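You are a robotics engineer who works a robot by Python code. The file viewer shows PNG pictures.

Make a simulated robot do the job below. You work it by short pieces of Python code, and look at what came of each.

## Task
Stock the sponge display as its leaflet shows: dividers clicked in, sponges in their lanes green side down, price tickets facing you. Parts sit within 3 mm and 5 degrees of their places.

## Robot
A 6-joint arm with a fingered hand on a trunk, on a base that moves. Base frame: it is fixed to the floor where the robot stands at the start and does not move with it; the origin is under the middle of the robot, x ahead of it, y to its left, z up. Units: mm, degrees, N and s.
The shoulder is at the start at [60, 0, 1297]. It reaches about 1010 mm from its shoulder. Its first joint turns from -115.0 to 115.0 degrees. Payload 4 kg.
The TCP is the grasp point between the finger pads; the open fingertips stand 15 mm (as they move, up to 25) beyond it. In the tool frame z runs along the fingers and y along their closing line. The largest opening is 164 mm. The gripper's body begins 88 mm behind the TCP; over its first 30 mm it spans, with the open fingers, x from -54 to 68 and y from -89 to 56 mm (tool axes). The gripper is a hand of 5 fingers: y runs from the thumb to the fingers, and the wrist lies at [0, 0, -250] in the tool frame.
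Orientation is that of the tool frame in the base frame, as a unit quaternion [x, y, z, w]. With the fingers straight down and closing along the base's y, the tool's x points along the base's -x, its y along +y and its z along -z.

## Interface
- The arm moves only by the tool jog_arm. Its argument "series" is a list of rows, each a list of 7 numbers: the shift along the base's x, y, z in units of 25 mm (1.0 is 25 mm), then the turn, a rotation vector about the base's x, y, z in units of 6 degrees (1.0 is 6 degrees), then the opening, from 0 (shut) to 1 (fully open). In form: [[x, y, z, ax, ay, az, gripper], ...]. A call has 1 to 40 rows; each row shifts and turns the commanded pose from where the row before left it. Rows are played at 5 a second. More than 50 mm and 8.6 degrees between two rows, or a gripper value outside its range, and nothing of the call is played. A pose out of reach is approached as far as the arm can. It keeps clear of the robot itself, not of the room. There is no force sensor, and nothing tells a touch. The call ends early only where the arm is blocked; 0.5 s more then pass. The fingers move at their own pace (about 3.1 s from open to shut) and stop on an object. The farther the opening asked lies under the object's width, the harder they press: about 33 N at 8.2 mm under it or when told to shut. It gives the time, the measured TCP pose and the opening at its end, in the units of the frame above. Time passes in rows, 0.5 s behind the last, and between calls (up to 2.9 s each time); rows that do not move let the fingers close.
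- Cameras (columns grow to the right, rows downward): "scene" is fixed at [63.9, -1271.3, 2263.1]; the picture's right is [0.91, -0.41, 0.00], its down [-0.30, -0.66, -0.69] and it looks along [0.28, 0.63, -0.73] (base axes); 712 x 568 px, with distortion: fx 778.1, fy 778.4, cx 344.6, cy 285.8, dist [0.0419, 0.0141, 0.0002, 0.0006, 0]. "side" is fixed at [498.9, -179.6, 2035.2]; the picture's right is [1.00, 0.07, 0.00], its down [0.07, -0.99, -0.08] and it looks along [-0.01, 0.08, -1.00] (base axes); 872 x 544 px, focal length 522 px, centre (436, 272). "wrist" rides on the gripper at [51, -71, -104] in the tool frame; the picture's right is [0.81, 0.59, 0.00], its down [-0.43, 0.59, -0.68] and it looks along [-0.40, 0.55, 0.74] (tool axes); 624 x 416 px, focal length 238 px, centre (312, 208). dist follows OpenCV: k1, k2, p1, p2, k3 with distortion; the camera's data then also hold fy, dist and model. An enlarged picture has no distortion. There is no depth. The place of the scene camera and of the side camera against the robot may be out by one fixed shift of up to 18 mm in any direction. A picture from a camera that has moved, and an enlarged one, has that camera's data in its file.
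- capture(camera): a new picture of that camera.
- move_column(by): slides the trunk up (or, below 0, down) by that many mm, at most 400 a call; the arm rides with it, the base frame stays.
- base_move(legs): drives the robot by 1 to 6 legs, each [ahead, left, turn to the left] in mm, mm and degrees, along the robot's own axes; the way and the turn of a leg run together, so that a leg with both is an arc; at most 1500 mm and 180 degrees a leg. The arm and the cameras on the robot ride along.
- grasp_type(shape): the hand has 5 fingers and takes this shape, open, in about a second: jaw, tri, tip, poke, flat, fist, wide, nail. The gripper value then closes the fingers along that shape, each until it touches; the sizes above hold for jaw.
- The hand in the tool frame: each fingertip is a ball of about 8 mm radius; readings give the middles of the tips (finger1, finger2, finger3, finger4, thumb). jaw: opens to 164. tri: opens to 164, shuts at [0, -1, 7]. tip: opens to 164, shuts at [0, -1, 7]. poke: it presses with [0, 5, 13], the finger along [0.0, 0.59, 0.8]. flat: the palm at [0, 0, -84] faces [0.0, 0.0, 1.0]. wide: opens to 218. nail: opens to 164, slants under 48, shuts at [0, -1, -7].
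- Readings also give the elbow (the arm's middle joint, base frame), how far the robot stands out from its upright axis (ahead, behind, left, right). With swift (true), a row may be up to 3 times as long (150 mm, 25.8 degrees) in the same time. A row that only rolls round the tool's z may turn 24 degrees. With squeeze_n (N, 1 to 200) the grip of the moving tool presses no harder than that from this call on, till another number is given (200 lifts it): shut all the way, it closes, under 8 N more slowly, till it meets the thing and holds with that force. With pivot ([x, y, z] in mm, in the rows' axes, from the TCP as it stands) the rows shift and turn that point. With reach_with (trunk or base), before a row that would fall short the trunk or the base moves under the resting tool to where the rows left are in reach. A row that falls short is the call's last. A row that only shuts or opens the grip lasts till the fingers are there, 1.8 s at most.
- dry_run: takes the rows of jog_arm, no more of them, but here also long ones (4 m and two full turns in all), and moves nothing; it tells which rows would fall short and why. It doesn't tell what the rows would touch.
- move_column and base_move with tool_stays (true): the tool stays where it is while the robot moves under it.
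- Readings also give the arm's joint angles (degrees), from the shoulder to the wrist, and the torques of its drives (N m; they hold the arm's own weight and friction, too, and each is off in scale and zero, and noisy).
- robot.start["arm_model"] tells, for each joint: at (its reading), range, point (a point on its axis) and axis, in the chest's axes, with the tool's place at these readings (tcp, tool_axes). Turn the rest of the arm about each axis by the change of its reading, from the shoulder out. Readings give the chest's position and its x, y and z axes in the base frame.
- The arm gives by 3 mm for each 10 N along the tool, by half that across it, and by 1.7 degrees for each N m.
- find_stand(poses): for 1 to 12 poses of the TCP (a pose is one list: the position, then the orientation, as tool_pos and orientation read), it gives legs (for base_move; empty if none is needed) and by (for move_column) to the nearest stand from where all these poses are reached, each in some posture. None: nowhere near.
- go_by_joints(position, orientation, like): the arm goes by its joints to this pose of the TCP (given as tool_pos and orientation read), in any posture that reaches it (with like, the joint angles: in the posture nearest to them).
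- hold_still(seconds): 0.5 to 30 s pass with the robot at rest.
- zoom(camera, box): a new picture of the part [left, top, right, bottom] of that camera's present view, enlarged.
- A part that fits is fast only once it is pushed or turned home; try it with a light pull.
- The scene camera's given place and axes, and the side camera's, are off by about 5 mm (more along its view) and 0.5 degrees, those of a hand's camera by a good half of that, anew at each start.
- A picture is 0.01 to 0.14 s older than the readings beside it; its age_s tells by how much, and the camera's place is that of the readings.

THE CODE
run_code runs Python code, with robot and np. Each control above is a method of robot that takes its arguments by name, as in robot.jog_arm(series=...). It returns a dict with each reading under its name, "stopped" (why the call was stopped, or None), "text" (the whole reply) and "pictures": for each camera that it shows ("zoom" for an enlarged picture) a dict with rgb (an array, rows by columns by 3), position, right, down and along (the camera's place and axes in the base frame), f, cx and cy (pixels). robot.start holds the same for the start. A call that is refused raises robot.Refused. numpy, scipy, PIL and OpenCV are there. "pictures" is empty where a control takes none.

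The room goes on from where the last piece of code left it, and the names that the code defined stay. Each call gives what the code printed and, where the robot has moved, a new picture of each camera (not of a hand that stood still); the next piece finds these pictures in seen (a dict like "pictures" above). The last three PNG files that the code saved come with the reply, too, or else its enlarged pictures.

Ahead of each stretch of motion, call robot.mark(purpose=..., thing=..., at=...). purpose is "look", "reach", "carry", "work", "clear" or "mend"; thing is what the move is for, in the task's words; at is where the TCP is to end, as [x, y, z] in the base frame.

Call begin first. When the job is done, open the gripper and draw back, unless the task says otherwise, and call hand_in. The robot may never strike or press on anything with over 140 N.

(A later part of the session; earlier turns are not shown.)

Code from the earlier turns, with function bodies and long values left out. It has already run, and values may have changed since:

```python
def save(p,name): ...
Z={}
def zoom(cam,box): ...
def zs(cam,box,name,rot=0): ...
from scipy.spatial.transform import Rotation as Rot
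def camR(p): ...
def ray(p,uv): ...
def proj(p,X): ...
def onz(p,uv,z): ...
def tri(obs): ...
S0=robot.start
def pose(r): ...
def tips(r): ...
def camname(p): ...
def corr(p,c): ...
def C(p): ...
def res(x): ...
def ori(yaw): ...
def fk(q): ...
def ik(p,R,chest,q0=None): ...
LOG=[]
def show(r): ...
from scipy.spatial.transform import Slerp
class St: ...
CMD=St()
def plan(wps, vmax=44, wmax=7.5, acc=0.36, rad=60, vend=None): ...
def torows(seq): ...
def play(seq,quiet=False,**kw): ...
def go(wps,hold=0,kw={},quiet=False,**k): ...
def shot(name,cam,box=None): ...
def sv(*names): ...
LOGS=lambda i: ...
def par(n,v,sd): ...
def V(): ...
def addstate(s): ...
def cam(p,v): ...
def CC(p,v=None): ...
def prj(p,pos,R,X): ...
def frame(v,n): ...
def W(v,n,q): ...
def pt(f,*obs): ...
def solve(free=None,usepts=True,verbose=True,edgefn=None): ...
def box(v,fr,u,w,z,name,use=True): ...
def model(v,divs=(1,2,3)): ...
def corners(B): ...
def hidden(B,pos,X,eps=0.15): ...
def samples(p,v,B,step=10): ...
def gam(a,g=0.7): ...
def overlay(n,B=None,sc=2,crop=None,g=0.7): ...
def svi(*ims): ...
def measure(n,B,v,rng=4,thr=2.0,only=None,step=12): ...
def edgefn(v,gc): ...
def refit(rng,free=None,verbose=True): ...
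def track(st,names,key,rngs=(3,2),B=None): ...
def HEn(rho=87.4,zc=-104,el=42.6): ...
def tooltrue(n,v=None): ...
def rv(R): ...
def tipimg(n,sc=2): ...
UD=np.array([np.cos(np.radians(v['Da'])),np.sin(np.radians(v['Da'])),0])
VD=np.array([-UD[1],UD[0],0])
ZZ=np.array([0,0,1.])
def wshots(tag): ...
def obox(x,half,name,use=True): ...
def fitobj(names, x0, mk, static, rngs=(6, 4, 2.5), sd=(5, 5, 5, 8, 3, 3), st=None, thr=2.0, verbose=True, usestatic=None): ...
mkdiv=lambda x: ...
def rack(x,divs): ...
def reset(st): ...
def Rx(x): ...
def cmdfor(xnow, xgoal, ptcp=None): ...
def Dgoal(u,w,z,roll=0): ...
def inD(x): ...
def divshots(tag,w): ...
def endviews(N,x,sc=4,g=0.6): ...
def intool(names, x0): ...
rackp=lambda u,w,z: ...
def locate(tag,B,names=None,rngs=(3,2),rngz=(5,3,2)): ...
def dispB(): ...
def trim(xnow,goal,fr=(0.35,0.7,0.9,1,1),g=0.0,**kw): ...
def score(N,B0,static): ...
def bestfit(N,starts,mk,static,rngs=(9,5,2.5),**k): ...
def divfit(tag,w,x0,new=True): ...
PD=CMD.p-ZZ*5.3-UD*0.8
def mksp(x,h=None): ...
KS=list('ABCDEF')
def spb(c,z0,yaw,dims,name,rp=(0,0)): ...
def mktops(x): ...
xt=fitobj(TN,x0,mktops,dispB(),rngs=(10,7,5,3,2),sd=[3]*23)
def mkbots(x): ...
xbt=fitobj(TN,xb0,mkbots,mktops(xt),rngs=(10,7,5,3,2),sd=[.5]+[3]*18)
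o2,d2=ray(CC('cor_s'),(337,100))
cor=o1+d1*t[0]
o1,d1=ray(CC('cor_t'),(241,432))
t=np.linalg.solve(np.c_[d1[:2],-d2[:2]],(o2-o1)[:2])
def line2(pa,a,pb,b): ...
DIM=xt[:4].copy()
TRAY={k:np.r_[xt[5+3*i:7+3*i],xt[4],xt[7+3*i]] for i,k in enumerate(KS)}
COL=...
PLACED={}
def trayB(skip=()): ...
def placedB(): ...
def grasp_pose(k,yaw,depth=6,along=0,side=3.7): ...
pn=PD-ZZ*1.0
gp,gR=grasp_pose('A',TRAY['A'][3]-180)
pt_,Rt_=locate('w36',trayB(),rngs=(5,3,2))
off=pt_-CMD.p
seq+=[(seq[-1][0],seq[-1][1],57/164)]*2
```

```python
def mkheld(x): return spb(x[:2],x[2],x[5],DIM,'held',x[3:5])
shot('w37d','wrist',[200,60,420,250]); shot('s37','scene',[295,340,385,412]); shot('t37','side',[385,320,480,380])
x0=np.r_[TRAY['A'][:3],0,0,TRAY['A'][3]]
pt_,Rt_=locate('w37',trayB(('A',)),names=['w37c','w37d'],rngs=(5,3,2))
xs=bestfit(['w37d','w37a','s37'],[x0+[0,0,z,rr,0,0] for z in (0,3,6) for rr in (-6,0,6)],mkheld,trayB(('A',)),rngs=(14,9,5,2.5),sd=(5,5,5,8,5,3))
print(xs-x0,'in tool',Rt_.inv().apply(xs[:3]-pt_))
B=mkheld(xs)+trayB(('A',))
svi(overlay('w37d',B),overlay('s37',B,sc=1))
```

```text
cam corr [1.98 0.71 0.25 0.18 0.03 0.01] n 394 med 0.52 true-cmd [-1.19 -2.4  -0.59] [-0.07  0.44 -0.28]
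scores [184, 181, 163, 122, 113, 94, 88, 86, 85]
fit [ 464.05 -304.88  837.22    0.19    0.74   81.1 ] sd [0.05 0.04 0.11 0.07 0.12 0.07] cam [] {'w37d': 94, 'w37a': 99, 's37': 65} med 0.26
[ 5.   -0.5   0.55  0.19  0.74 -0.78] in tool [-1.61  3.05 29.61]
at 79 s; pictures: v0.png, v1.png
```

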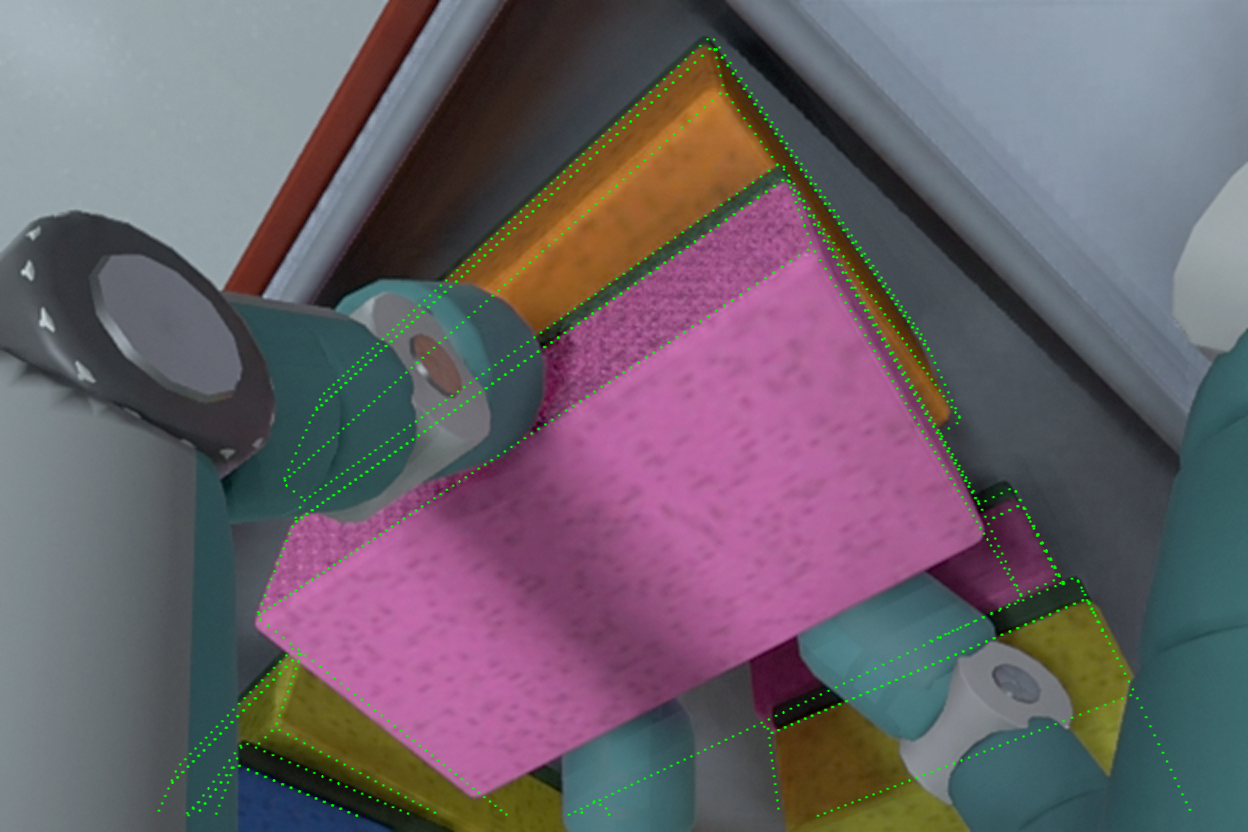

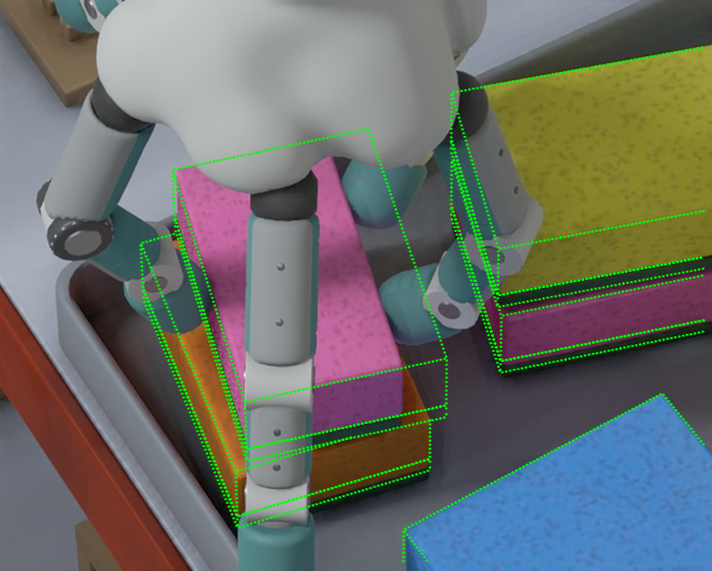

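```python
def mkheld(x): return spb(x[:2],x[2],x[5],[DIM[0],x[6],DIM[2],DIM[3]],'held',x[3:5])
xs=fitobj(['w37d','w37a','s37'],np.r_[xs[:2]-[6,-1],xs[2:],23],mkheld,trayB(('A',)),rngs=(8,5,3,2),sd=(5,5,5,8,5,3,5)); print('in tool',Rt_.inv().apply(xs[:3]-pt_))
def place_cmd(k_in,u,w,zb,Rg=None):
    # tool pose that puts the held sponge's bottom middle at (u,w,zb) of the display
    Rg=Rg or ori(V()['Da']); return W(V(),'D',[u,w,zb])-Rg.apply(k_in),Rg
kin=Rt_.inv().apply(xs[:3]-pt_); kin[1]-=0.7
pc,Rc=place_cmd(kin,-83,-117,26); pc=pc+[1,0.3,1]
robot.mark(purpose='carry',thing='pink sponge',at=[float(x) for x in pc-ZZ*22])
p0=CMD.p.copy(); del TRAY['A']
r=go([(p0+ZZ*45,None,57),([p0[0]+15,p0[1]+70,1000],ori(-75),57),([pc[0]-15,-60,1062],ori(-20),57),([pc[0],pc[1],1062],Rc,57),(pc,Rc,57)],rad=[25,60,60,35],vmax=42,wmax=8,acc=0.36,vend=0.22,hold=1,kw=dict(squeeze_n=3))
def spshots(tag,u,w):
    st=len(LOG)-1; addstate(st); v=V()
    shot(tag,'wrist'); shot(tag+'a','wrist',[195,50,435,250]); shot(tag+'b','wrist',[0,60,240,300]); shot(tag+'c','wrist',[290,0,530,200])
    for cn,hw,hh in (('scene',59,47),('side',72,45)):
        c=proj(CC(dict(S0['pictures'][cn],cam=cn,st=-1)),W(v,'D',[u,w,25]))[0]
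        shot(f'{tag}_{cn}',cn,[float(c[0]-hw),float(c[1]-hh),float(c[0]+hw),float(c[1]+hh)])
    return st
st=spshots('p38',-86,-117)
svi(np.hstack([overlay('p38'+k,dispB(),sc=1) for k in 'ac']),np.hstack([gam(Z['p38_'+k]['rgb'][:544]) for k in ('scene','side')]))
```

```text
fit [ 458.47 -303.93  836.62    0.27    1.22   80.95   23.03] sd [0.06 0.04 0.09 0.07 0.08 0.05 0.03] cam [] {'w37d': 104, 'w37a': 125, 's37': 74} med 0.25
in tool [-1.48 -2.61 30.24]
t 83.9 pos [ 578.4   68.9 1015.9] rot [-0.11  0.    6.31] open 50.4 stopped None
  tips [[108.2, -34.9, -6.6], [20.2, 27.5, 7.1], [-20.0, 27.7, 6.3], [-110.1, -35.4, -7.2], [0.9, -33.1, 6.5]]
  q [-10.1, 24.2, 0.0, 108.7, 0.1, 47.1, -86.2] tau [1.13, -16.37, 0.89, -8.03, 0.01, -0.02, -0.03] chest [22.7, -18.4, 1206.9]
  meas-cmd [ 0.13 -1.69 -2.08] [-0.11 -0.01 -0.06] rows 19 open 50.4
at 84 s; pictures: scene, wrist, side, v0.png, v1.png
```

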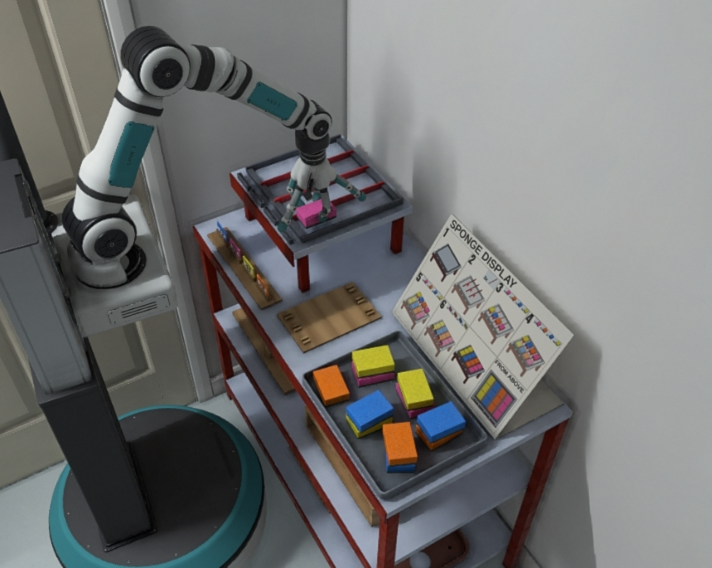

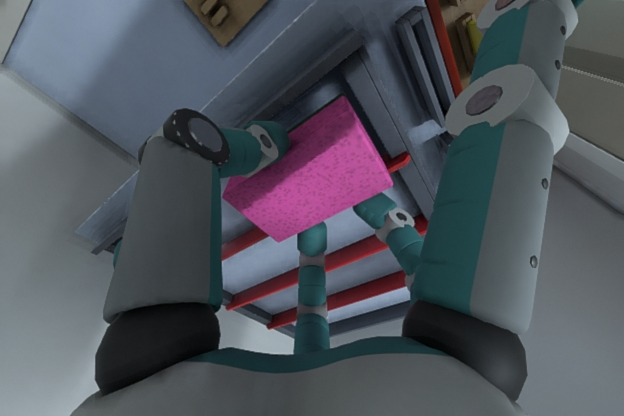

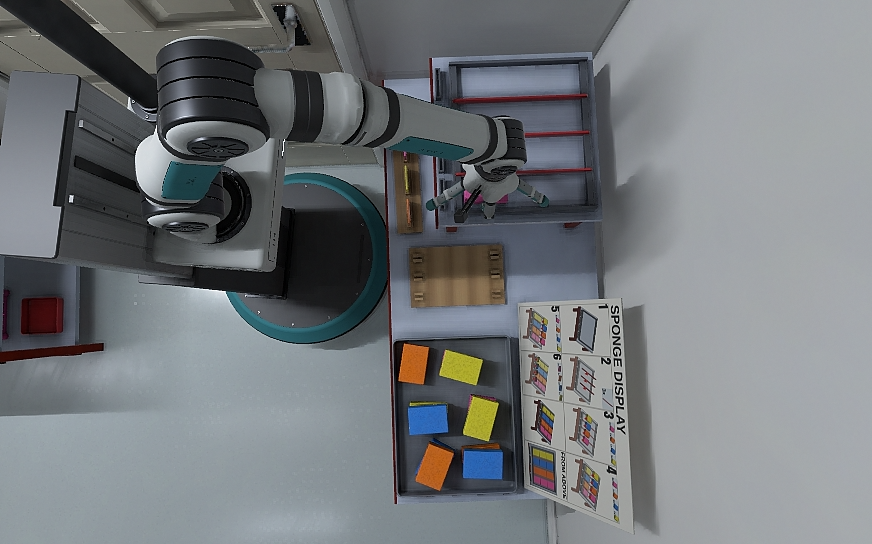

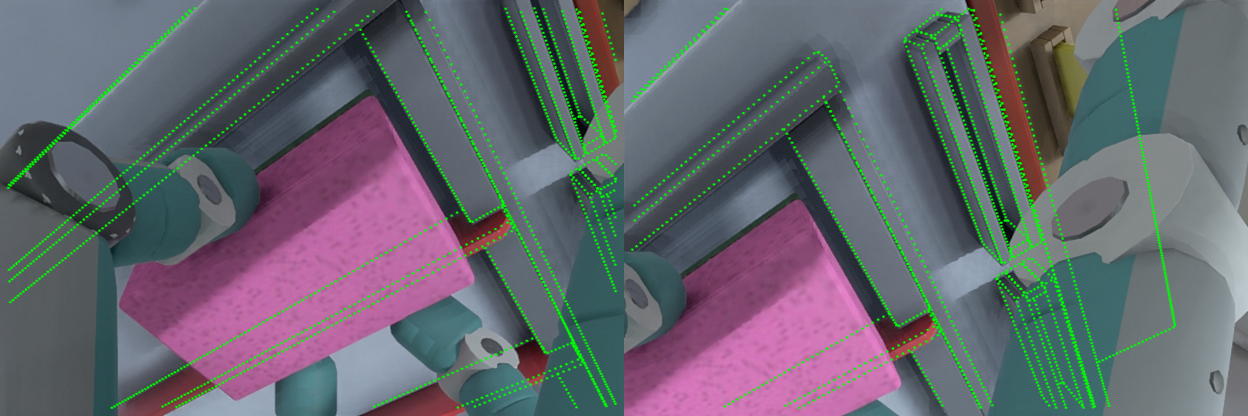

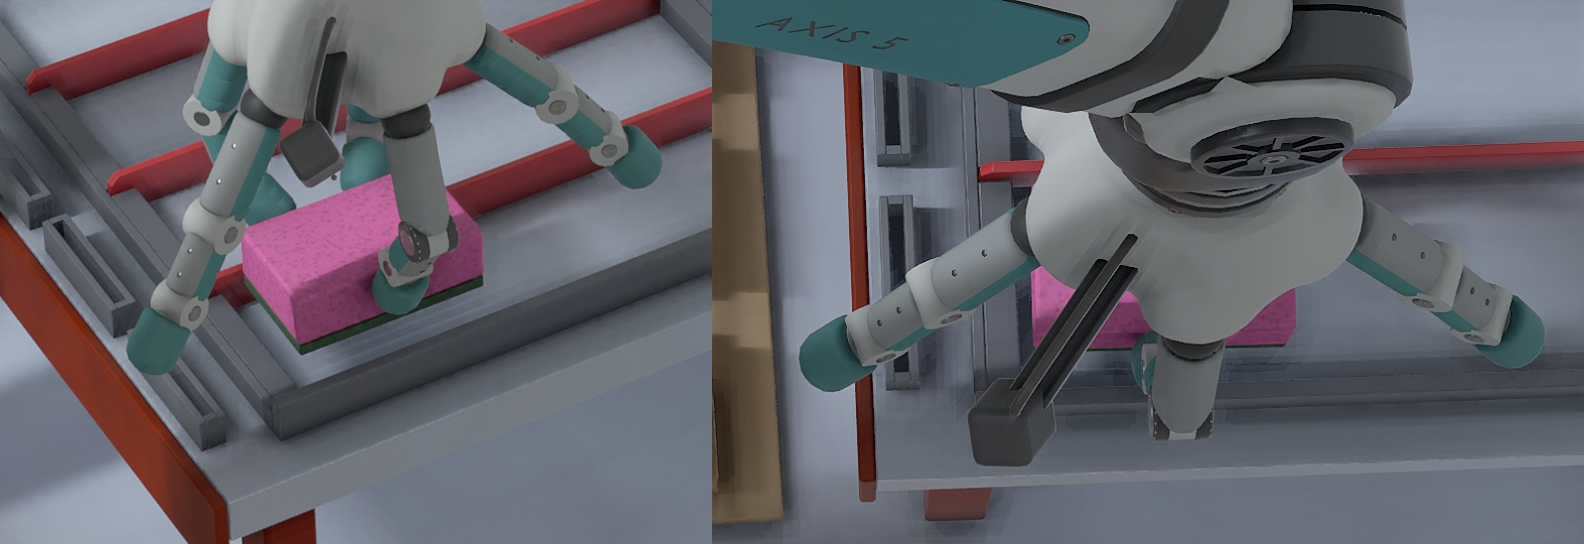

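```python
def heldfit(tag,kin,hw=24):
    st=Z[tag]['st']; S=dispB()+placedB()
    p,R=pose(LOG[st]); x0=np.r_[p+R.apply(kin),0,0,rv(R)[2],hw]
    pt_,Rt_=locate(tag,S+[dict(b,use=False) for b in mkheld(x0)],rngs=(4,2.5),rngz=(5,3))
    x0=np.r_[pt_+Rt_.apply(kin),0,0,rv(Rt_)[2],hw]
    N=[tag+'a',tag+'c',tag+'_scene',tag+'_side']
    x=bestfit(N,[x0+d for d in ([0]*7,[0,0,0,3,0,0,0],[0,0,0,-3,0,0,0],[0,0,0,0,0,0,2.5],[0,0,2,0,0,0,0])],mkheld,S,rngs=(12,7,4),sd=(4,4,4,5,4,3,4))
    x=fitobj(N+[tag+'b'],x,mkheld,S,rngs=(3,2),sd=(4,4,4,5,4,3,4),st=st,verbose=False)
    pt_,Rt_=tooltrue(tag); print('in D',inD(x),'hw',x[6].round(1),'in tool',Rt_.inv().apply(x[:3]-pt_),'tips',LOG[st]['fingertips'])
    B=mkheld(x)+S
    svi(np.vstack([np.hstack([overlay(tag+k,B,sc=1) for k in 'ac']),np.hstack([overlay(tag+'_scene',B,sc=1)[80:496,44:668],overlay(tag+'_side',B,sc=1)[64:480,124:748]])]))
    return x,pt_,Rt_
xs,pt_,Rt_=heldfit('p38',kin)
```

```text
cam corr [-0.16 -1.05 -0.93  0.06  0.08  0.05] n 694 med 0.48 true-cmd [-0.88 -0.66 -3.17] [ 0.03  0.12 -0.07]
scores [226, 220, 217, 212, 209]
fit [578.96  65.43 986.82   1.1   -0.38   5.63  25.11] sd [0.04 0.09 0.12 0.13 0.12 0.06 0.07] cam [] {'p38a': 110, 'p38c': 88, 'p38_scene': 85, 'p38_side': 61} med 0.26
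in D [ -83.28 -118.46   25.77    0.98   -0.22   -0.74] hw 25.2 in tool [-1.12 -4.43 28.46] tips [[108.2, -34.9, -6.6], [20.2, 27.5, 7.1], [-20.0, 27.7, 6.3], [-110.1, -35.4, -7.2], [0.9, -33.1, 6.5]]
at 84 s; pictures: v0.png
```

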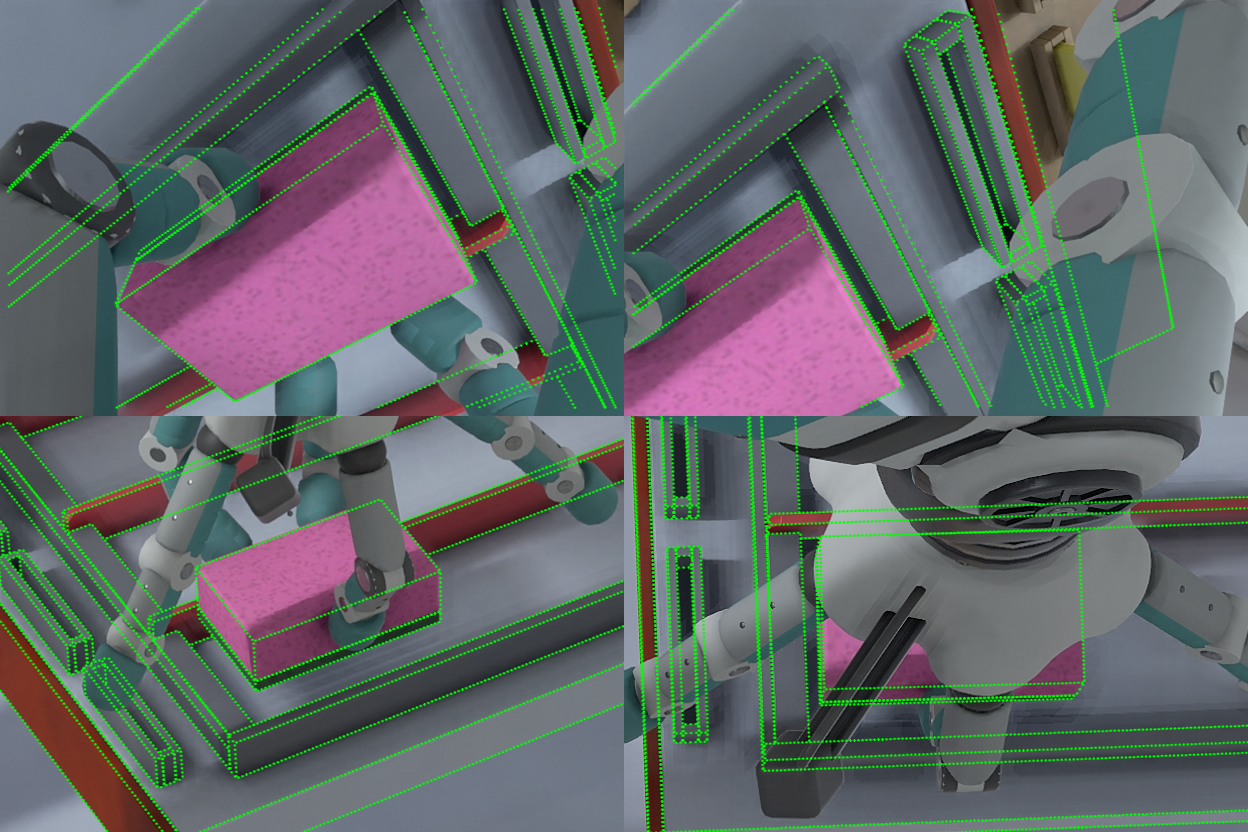

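```python
def setdown(xs,u,w,zb,thing,gnow,uin=1.5,wopen=70,yawerr=0):
    goal=Dgoal(u,w,zb); goal[3]=xs[3]*0.3; goal[4]=xs[4]*0.3
    pc,Rc=cmdfor(xs[:6],goal); sl=Slerp([0,1],Rot.concatenate([CMD.R,Rc])); p0=CMD.p.copy(); h=p0[2]-pc[2]
    robot.mark(purpose='carry',thing=thing,at=[float(x) for x in pc])
    seq=[(np.r_[(p0+(pc+UD*uin-p0)*0.7)[:2],p0[2]-0.15*h],sl(0.7),gnow),(pc+UD*uin+ZZ*0.55*h,Rc,gnow),(pc+UD*uin+ZZ*0.25*h,Rc,gnow),(pc+UD*uin*0.5+ZZ*0.07*h,Rc,gnow),(pc,Rc,gnow)]
    r=play(seq,quiet=True); return pc,Rc
pc,Rc=setdown(xs,-86.2,-116.6,5.6,'pink sponge',57/164)
st=spshots('p39',-86,-117); xs2,pt_,Rt_=heldfit('p39',Rt_.inv().apply(xs[:3]-pt_),25)
```

```text
meas-cmd [-2.67  1.03 -0.27] [ 0.03 -0.35 -0.33] rows 5 open 50.4
cam corr [ 0.7  -1.14 -1.15 -0.01 -0.    0.13] n 705 med 0.72 true-cmd [-1.81  0.93 -0.76] [-0.09 -0.09 -0.27]
scores [278, 277, 277, 277, 277]
fit [575.16  69.1  968.42   0.29  -0.58   6.13  25.29] sd [0.03 0.07 0.1  0.1  0.1  0.05 0.06] cam [] {'p39a': 114, 'p39c': 89, 'p39_scene': 78, 'p39_side': 67} med 0.17
in D [ -86.72 -114.61    7.66    0.33   -0.5    -0.2 ] hw 25.3 in tool [-1.3  -4.04 28.69] tips [[108.2, -34.9, -6.6], [20.2, 27.5, 7.1], [-20.0, 27.7, 6.3], [-110.1, -35.4, -7.2], [0.9, -33.1, 6.5]]
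at 85 s; pictures: scene, wrist, side, v0.png
```

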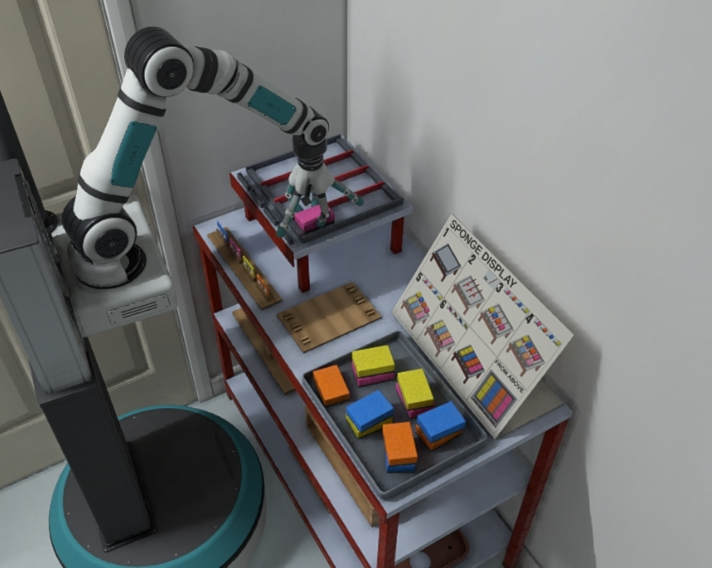

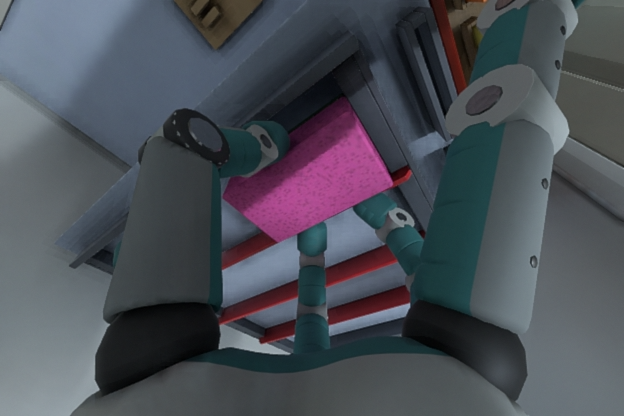

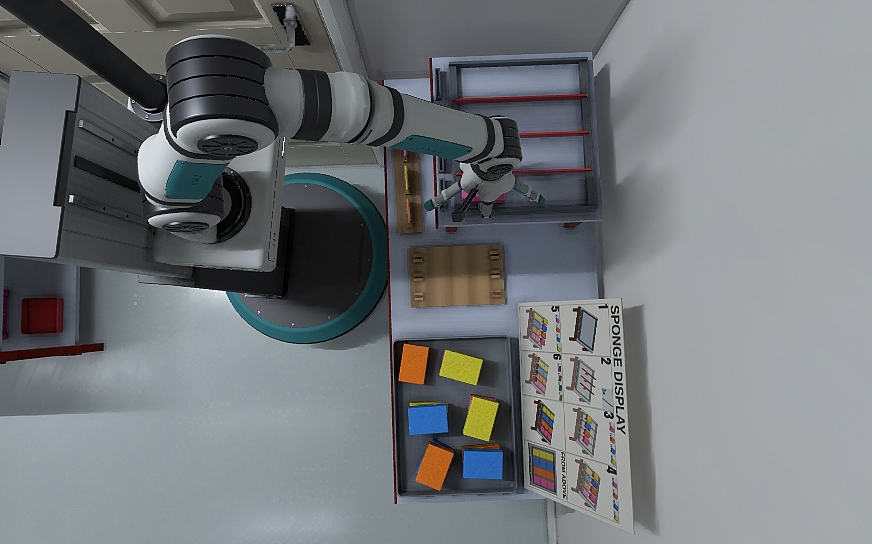

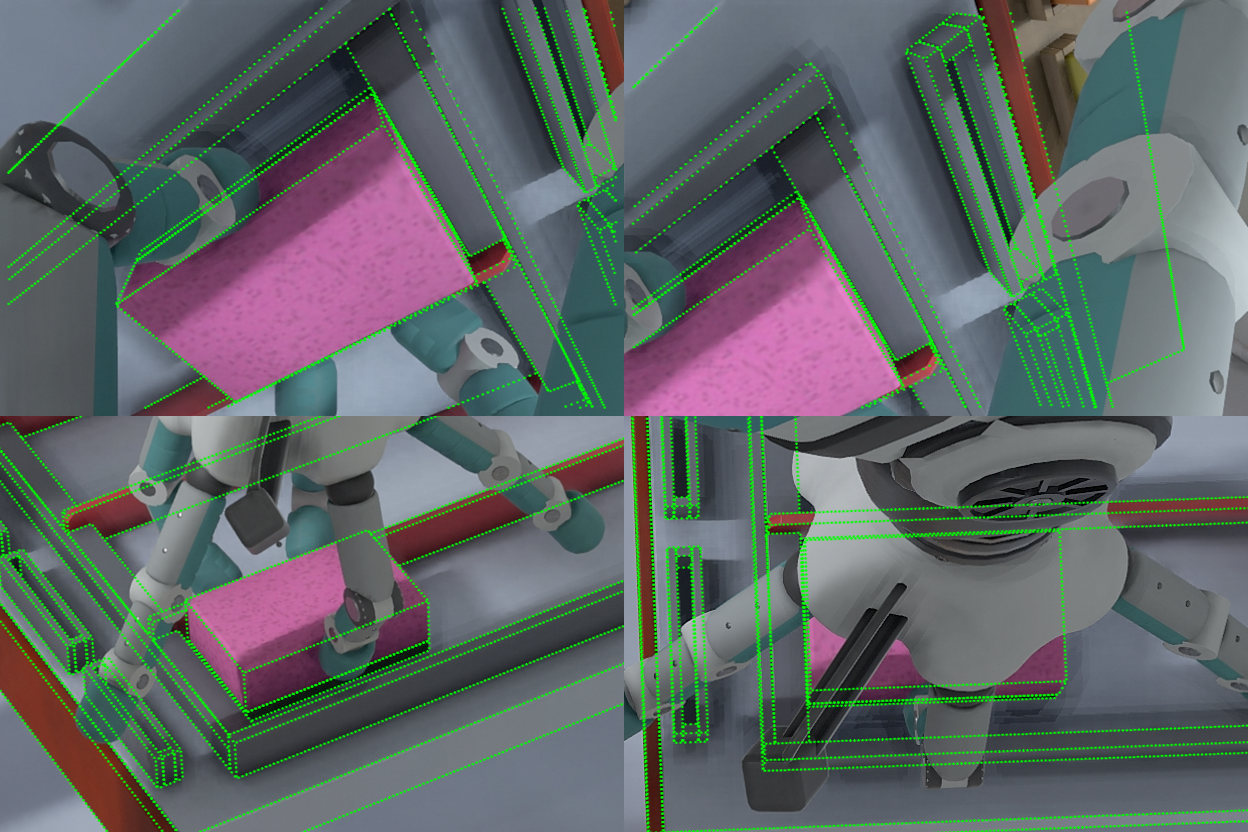

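```python
shot('chk','wrist',[195,50,435,250]); shot('chk_s','scene',[250,170,350,250])
a=Z['p39a'];b=Z['chk']; print(a['position'],b['position'],a['age_s'],b['age_s'])
svi(np.clip(128+3*(b['rgb'].astype(int)-a['rgb']),0,255).astype(np.uint8))
for r in LOG[3:]:
    if 'cmd' in r: print(r['clock'],r['cmd'][0].round(1),(np.array(r['tool_pos'])-r['cmd'][0]).round(1),r['chest position'])
```

```text
[ 528.3   -1.6 1102.5] [ 528.3   -1.6 1102.5] 0.049 0.049
6.4 [ 490.  -20. 1085.] [-0.9 -1.5 -0.2] [21.6, -18.9, 1206.4]
8.7 [ 545.  -133.2  868. ] [-1.9 -1.4 -1.9] [22.1, -19.3, 1207.2]
11.8 [ 547.7 -134.7  829.6] [-1.9 -1.  -0. ] [22.2, -19.4, 1207.2]
12.7 [ 547.7 -134.7  829.6] [-1.8 -1.1  0.2] [22.2, -19.4, 1207.2]
14.5 [ 547.7 -134.7  869.6] [-0.4 -1.9  1.2] [22.0, -19.3, 1207.2]
18.7 [ 642.8  271.5 1001.3] [-0.6 -0.1 -4.4] [23.0, -17.5, 1206.9]
19.4 [642.4 268.5 997.6] [-1.  -0.7 -2.9] [23.0, -17.6, 1206.9]
20.7 [643.3 269.4 991.9] [-1.1  1.9 -0.9] [23.0, -17.5, 1206.9]
21.6 [643.4 268.  992.9] [-0.4  1.9 -1.1] [23.0, -17.5, 1206.9]
23.2 [643.4 267.9 986.9] [-1.3 -0.1 -0.8] [23.0, -17.3, 1206.9]
24.4 [643.3 268.8 983.6] [-0.2  0.3  0.9] [21.4, -19.1, 1206.6]
25.8 [641.9 268.6 983.1] [-0.8 -0.6 -1. ] [23.5, -18.6, 1206.7]
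27.2 [642.1 268.6 976.6] [-1.4  0.3  2. ] [22.8, -18.3, 1207.5]
28.4 [642.1 268.6 984.6] [-0.7  1.1 -4.1] [24.3, -16.2, 1207.0]
30.4 [641.9 268.6 996.1] [-0.6 -0.1 -1.2] [23.4, -17.9, 1207.7]
34.0 [540.5 -97.9 873.7] [-2.4 -1.6 -2.8] [22.7, -18.4, 1207.2]
37.1 [522.9 -96.1 830.2] [-3.  -1.  -0.5] [22.6, -18.5, 1207.2]
41.5 [ 630.4  192.4 1000.9] [-0.9 -0.4 -0.4] [23.0, -18.7, 1207.1]
42.6 [628.6 192.3 992.9] [ 0.9  0.1 -0.7] [23.1, -18.6, 1207.1]
43.5 [627.8 191.4 992.3] [-0.2  0.4 -0.8] [23.1, -18.6, 1207.1]
44.3 [628.5 191.2 992. ] [ 0.7  0.2 -1.3] [23.2, -18.6, 1207.1]
45.2 [628.5 191.2 989.8] [-1.2  0.3 -1.2] [23.2, -18.6, 1207.1]
46.7 [628.9 191.8 981.8] [-0.7  0.1 -1.2] [23.0, -18.5, 1207.1]
48.0 [628.9 191.8 975.5] [ 0.1 -0.2  2.8] [21.6, -17.7, 1207.4]
49.1 [628.9 191.8 983.4] [-1.2 -0.7 -4.3] [22.8, -18.3, 1207.7]
50.4 [628.9 191.8 998.8] [ 0.9  1.1 -3. ] [22.7, -18.7, 1207.9]
53.9 [518.  -63.9 872.7] [-3.9 -1.7 -0.8] [22.3, -18.9, 1206.1]
56.6 [519.6 -52.3 829. ] [-2.1 -0.6  0.8] [22.5, -18.8, 1206.1]
60.5 [ 639.7  114.3 1005.4] [-4.3 -0.2 -1. ] [23.2, -18.6, 1208.1]
61.5 [643.5 114.7 997.6] [-3.   0.5 -0.6] [23.4, -18.5, 1208.1]
62.8 [642.1 114.9 993.6] [-1.9  0.1 -0.3] [23.2, -18.6, 1208.1]
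64.0 [641.8 115.5 991.7] [-0.3 -0.4  2.4] [22.9, -18.8, 1208.1]
65.0 [641.8 115.2 995. ] [-2.4 -0.5 -1.4] [23.2, -18.6, 1208.0]
66.5 [641.8 114.8 989. ] [ 0.1  0.3 -1.9] [23.2, -18.7, 1208.1]
68.6 [641.  114.7 977.4] [-0.5  1.7  2.8] [21.6, -17.9, 1207.6]
70.1 [641.  114.7 985.3] [-0.7 -0.  -1.3] [23.5, -18.8, 1207.3]
71.5 [ 641.   114.7 1000.7] [-1.2  0.9 -1.2] [23.9, -18.5, 1206.7]
75.8 [ 464.7 -303.4  897.2] [-0.7 -1.6 -0.9] [22.1, -20.1, 1207.9]
79.2 [ 462.6 -300.6  867.4] [-1.6 -1.3 -1.7] [22.2, -20.2, 1207.9]
83.9 [ 578.3   70.6 1018. ] [ 0.1 -1.7 -2.1] [22.7, -18.4, 1206.9]
85.3 [575.2  72.5 997.8] [-2.7  1.  -0.3] [22.7, -18.3, 1206.9]
at 85 s; pictures: v0.png
```

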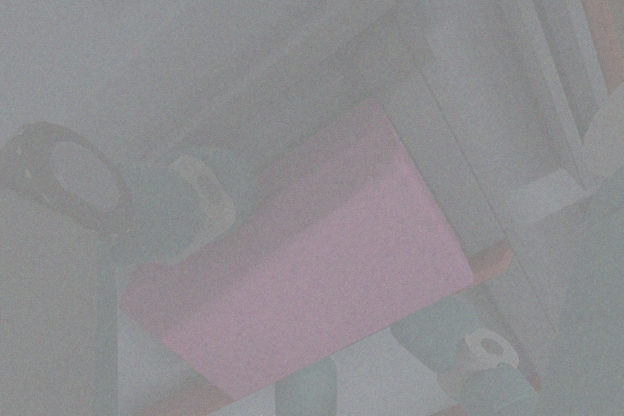

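```python
p1=CMD.p-VD*1.7+UD*0.3-ZZ*1.9
r=play([(p1,CMD.R,57/164)]*2,quiet=True)
robot.mark(purpose='clear',thing='pink sponge',at=[float(x) for x in p1+ZZ*25])
r=play([(p1,CMD.R,70/164),(p1+ZZ*2,CMD.R,72/164),(p1+ZZ*10,CMD.R,74/164),(p1+ZZ*24,CMD.R,76/164)],quiet=True); print(r['fingertips'])
def mkrest(x): return spb(x[:2],x[2],x[5],DIM,'rest',x[3:5])
def restfit(tag,u,w):
    st=spshots(tag,u,w); S=dispB()+placedB(); x0=Dgoal(u,w,0.3)
    locate(tag,S+[dict(b,use=False) for b in mkrest(x0)],rngs=(4,2.5),rngz=(5,3))
    N=[tag+'a',tag+'c',tag+'_scene',tag+'_side']
    x=bestfit(N,[x0+np.r_[VD*a,0,0,0] for a in (0,2.5,-2.5)],mkrest,S,rngs=(12,7,4),sd=(4,4,1,2,2,3))
    print('in D',inD(x)); B=mkrest(x)+S
    svi(np.vstack([np.hstack([overlay(tag+k,B,sc=1) for k in 'ac']),np.hstack([overlay(tag+'_scene',B,sc=1)[80:496,44:668],overlay(tag+'_side',B,sc=1)[64:480,124:748]])]))
    return x
xr=restfit('p40',-86.4,-117)
```

```text
meas-cmd [-1.96 -1.02  0.53] [ 0.03 -0.35 -0.33] rows 2 open 50.4
  meas-cmd [-1.76 -1.02  0.53] [ 0.03 -0.35 -0.33] rows 4 open 76.0
[[112.6, -37.4, -11.5], [27.0, 37.3, 7.3], [-27.1, 36.8, 7.3], [-111.8, -37.1, -11.3], [-0.1, -46.5, 6.6]]
cam corr [ 0.09 -0.09 -0.17  0.09  0.18  0.13] n 844 med 0.63 true-cmd [-2.09 -0.42 -0.27] [-0.05 -0.02 -0.3 ]
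scores [298, 297, 139]
fit [575.41  67.15 962.07   0.71   0.38   6.29] sd [0.04 0.06 0.09 0.09 0.1  0.06] cam [] {'p40a': 132, 'p40c': 104, 'p40_scene': 45, 'p40_side': 85} med 0.18
in D [ -86.68 -116.6     1.33    0.71    0.38   -0.08]
at 88 s; pictures: scene, wrist, side, v0.png
```

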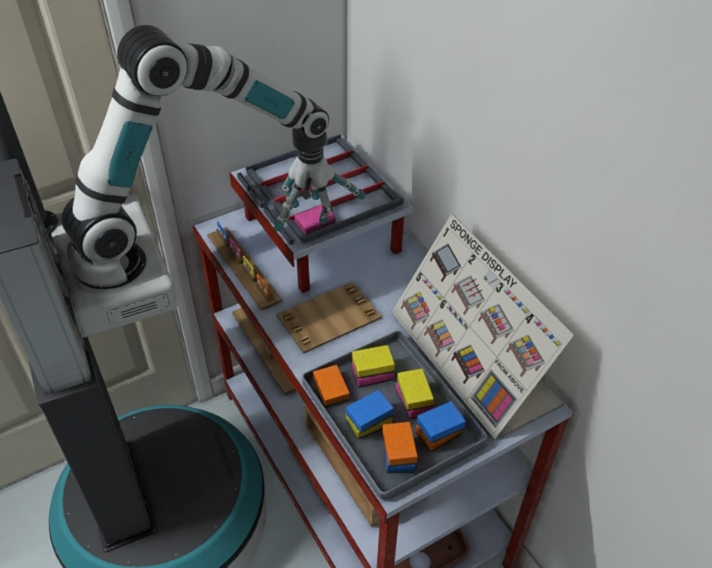

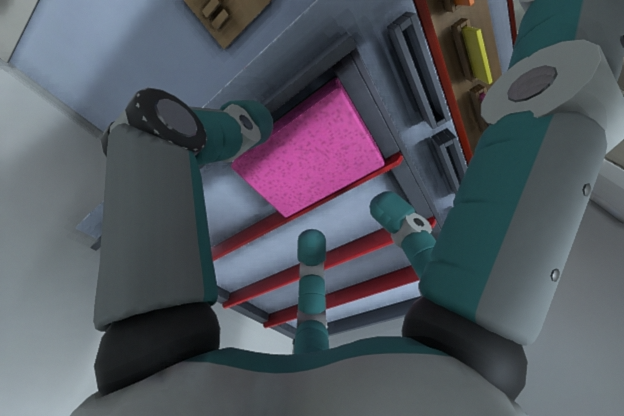

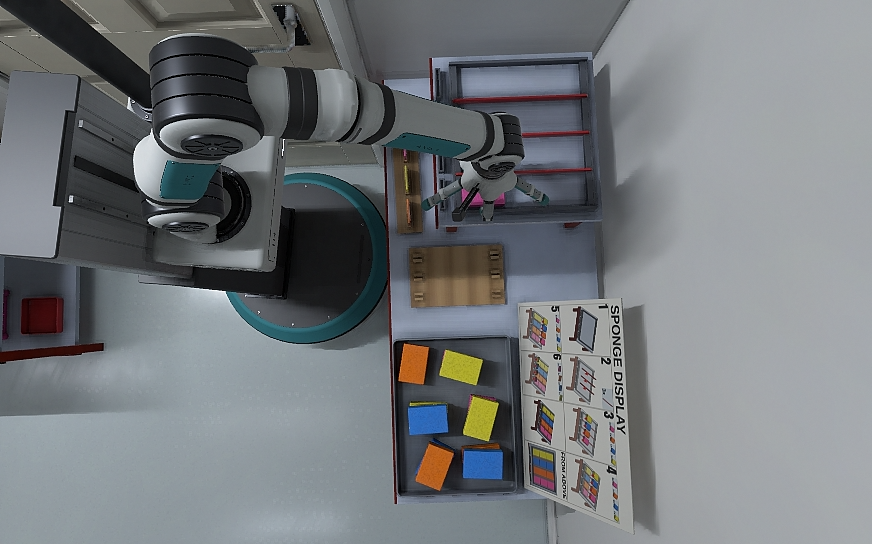

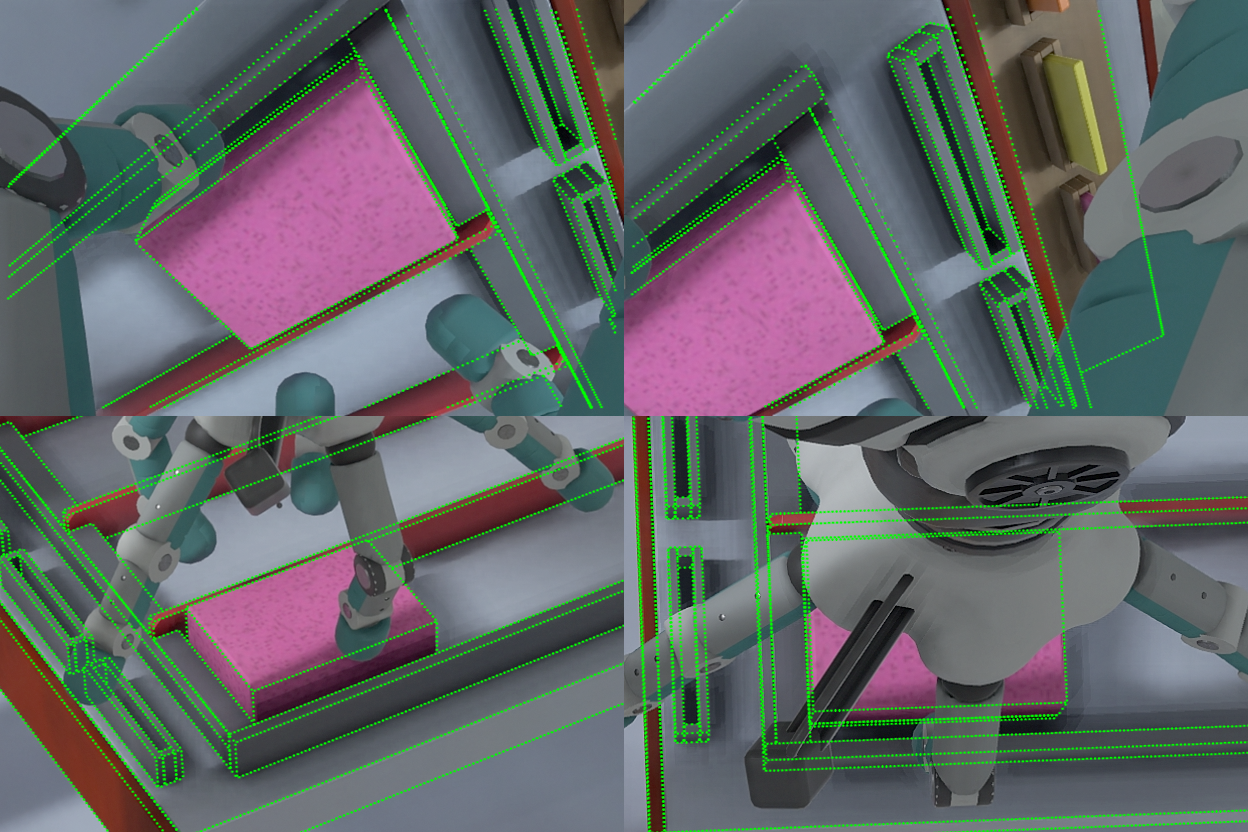

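```python
PLACED['A']=Dgoal(-86.68,-116.6,1.2)
def tray_refit(keys,N):
    # re-measure sponges still in the tray from the fixed cameras
    for k in keys:
        x=TRAY[k]; mk=lambda y:spb(y[:2],y[2],y[3],DIM,k)
        y=fitobj(N,x,mk,trayB((k,)),rngs=(8,5,3,2),sd=(3,3,1,3),verbose=False); print(k,y,'moved',y-x); TRAY[k]=y
def reach(k,yaw,along=0,side=3.7,depth=5.5,wopen=76,via=None):
    global gp,gR,pt_,Rt_
    gp,gR=grasp_pose(k,yaw,depth=depth,along=along,side=side)
    robot.mark(purpose='reach',thing=COL[k]+' sponge',at=[float(x) for x in gp])
    p0=CMD.p.copy(); y0=rv(CMD.R)[2]
    zt=1042; hov=gp+[1.5,2,34 if len(k)==1 else 40]
    mid=p0+(hov-p0)*((p0[1]+110)/(p0[1]-hov[1])); mid[2]=zt; mid[0]=min(mid[0],640)
    f=(p0[1]+110)/(p0[1]-hov[1])
    w1=np.r_[p0[:2]+(mid-p0)[:2]*0.12,zt]
    wps=[(w1,None,wopen),(mid,ori(y0+(yaw-y0)*min(f*1.1,0.75)),wopen),(np.r_[hov[:2]+(mid-hov)[:2]*0.06,hov[2]+55],gR,wopen),(hov,gR,wopen)]
    r=go(wps,rad=[25,90,45],vmax=44,wmax=8,acc=0.38,vend=0.25,quiet=True)
    tag=f'g{len(LOG)}'; addstate(len(LOG)-1)
    shot(tag,'wrist'); shot(tag+'a','wrist',[195,50,435,250]); shot(tag+'b','wrist',[200,170,440,340]); shot(tag+'c','wrist',[250,0,490,160])
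    pt_,Rt_=locate(tag,trayB(),rngs=(5,3,2)); print(r['fingertips'],r['joint angles'])
    x=TRAY[k]; y=fitobj([tag+'a',tag+'c'],x,lambda y:spb(y[:2],y[2],y[3],DIM,k),trayB((k,)),rngs=(8,4,2),sd=(3,3,1,3),verbose=False); print('sponge vs model',y-x)
    TRAY[k]=y; gp,gR=grasp_pose(k,yaw+y[3]-x[3],depth=depth,along=along,side=side)
    svi(np.hstack([overlay(tag+s,trayB(),sc=1) for s in 'ab'])); return tag
shot('tA_t2','side',[385,335,530,425]); shot('tB_t2','side',[385,410,530,500]); shot('tA_s2','scene',[305,335,440,443]); shot('tB_s2','scene',[335,380,470,488])
tray_refit(['A2','B'],['tA_t2','tA_s2'])
reach('B',TRAY['B'][3])
```

```text
A2 [ 456.88 -304.11  806.63   85.75] moved [-0.26 -1.38 -1.87 -0.18]
B [ 562.59 -301.26  836.79  -11.03] moved [-0.02 -0.01  0.12 -0.02]
  meas-cmd [-1.7   0.53 -0.09] [-0.11  0.01  0.13] rows 13 open 76.5
cam corr [ 0.79  0.26 -1.57 -0.04 -0.07 -0.01] n 505 med 0.41 true-cmd [-1.26 -0.51 -1.65] [-0.2  -0.14  0.04]
[[112.6, -37.4, -11.5], [27.0, 37.3, 7.3], [-27.1, 36.8, 7.3], [-111.8, -37.1, -11.3], [-0.1, -46.5, 6.6]] [29.9, 42.8, 0.0, 98.2, 0.0, 38.9, -109.0]
sponge vs model [ 0.11  0.08 -0.21  0.06]
at 92 s; pictures: scene, wrist, side, v0.png
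```

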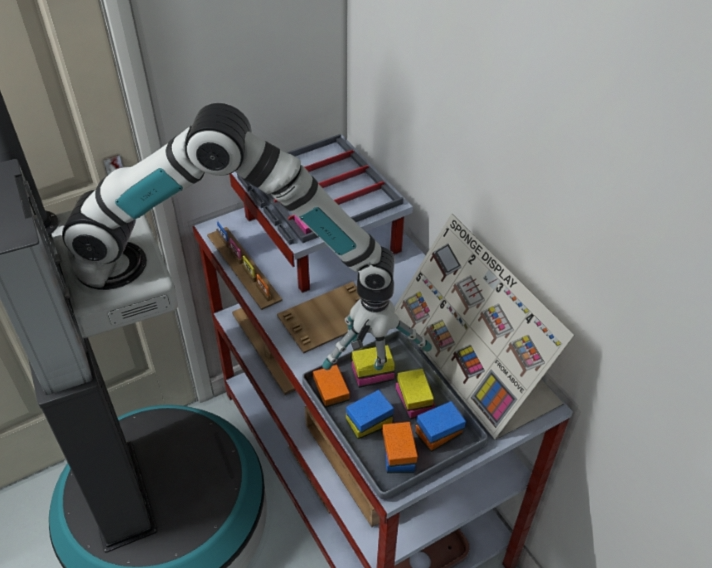

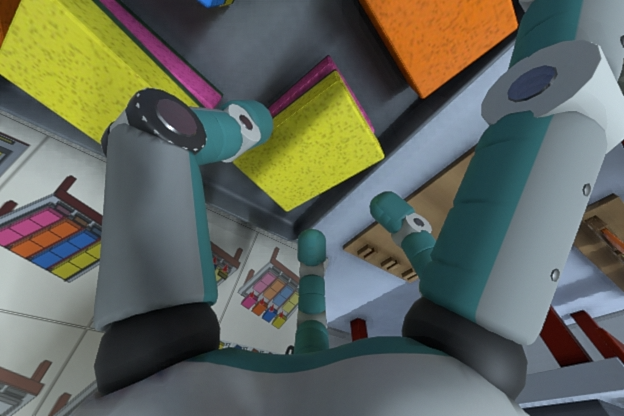

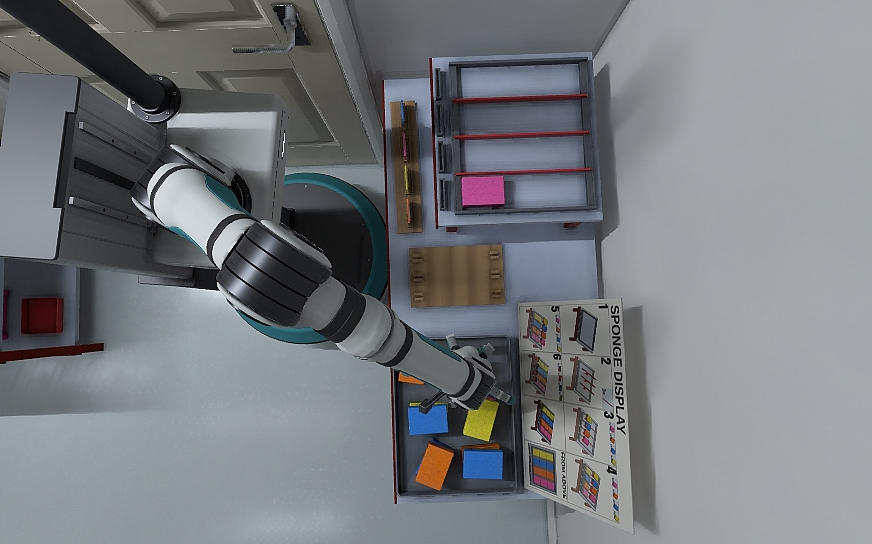

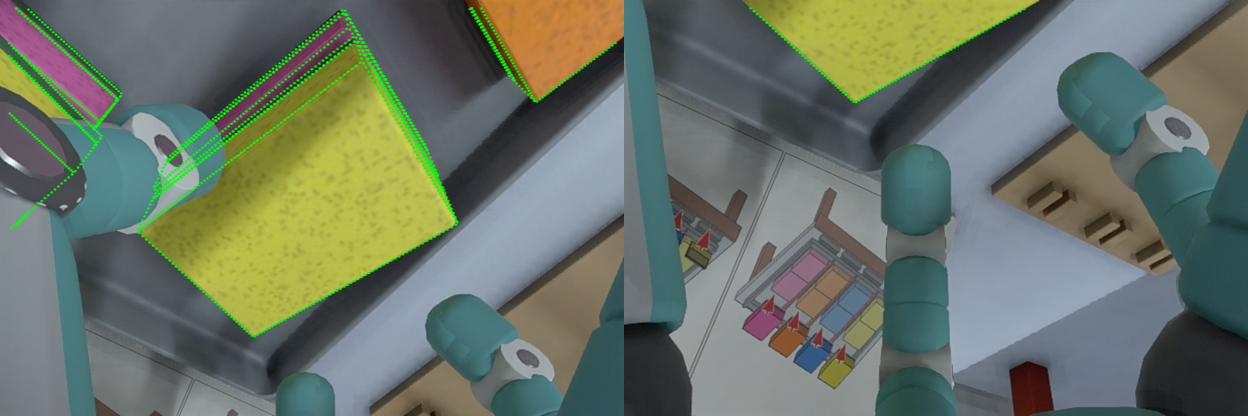

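```python
for k in TRAY:
    if len(k)==2: TRAY[k][2]=806.6
gp=gp+ZZ*1.0
GH=45/164
def grip(wopen=74,nrows=2):
    off=0.6*(pt_-CMD.p)+0.4*np.array([-1.5,-1.2,-0.9])
    seq=plan([(gp-off+ZZ*14,gR,wopen),(gp-off,gR,wopen)],vmax=14,acc=0.45,rad=8)
    seq+=[(seq[-1][0],seq[-1][1],GH)]*nrows
    r=play(seq,quiet=True,squeeze_n=3); print(r['clock'],r['fingertips']); return r
r=grip()
shot('gw','wrist',[195,50,435,250]); sv('gw')
```

```text
meas-cmd [-0.06  0.36  0.46] [-0.11  0.01 -0.04] rows 6 open 58.5
94.1 [[106.8, -35.3, -6.0], [21.7, 29.8, 6.0], [-21.7, 30.1, 7.6], [-104.6, -33.4, -3.3], [0.3, -37.0, 7.2]]
at 94 s; pictures: scene, wrist, side, v0.png
```

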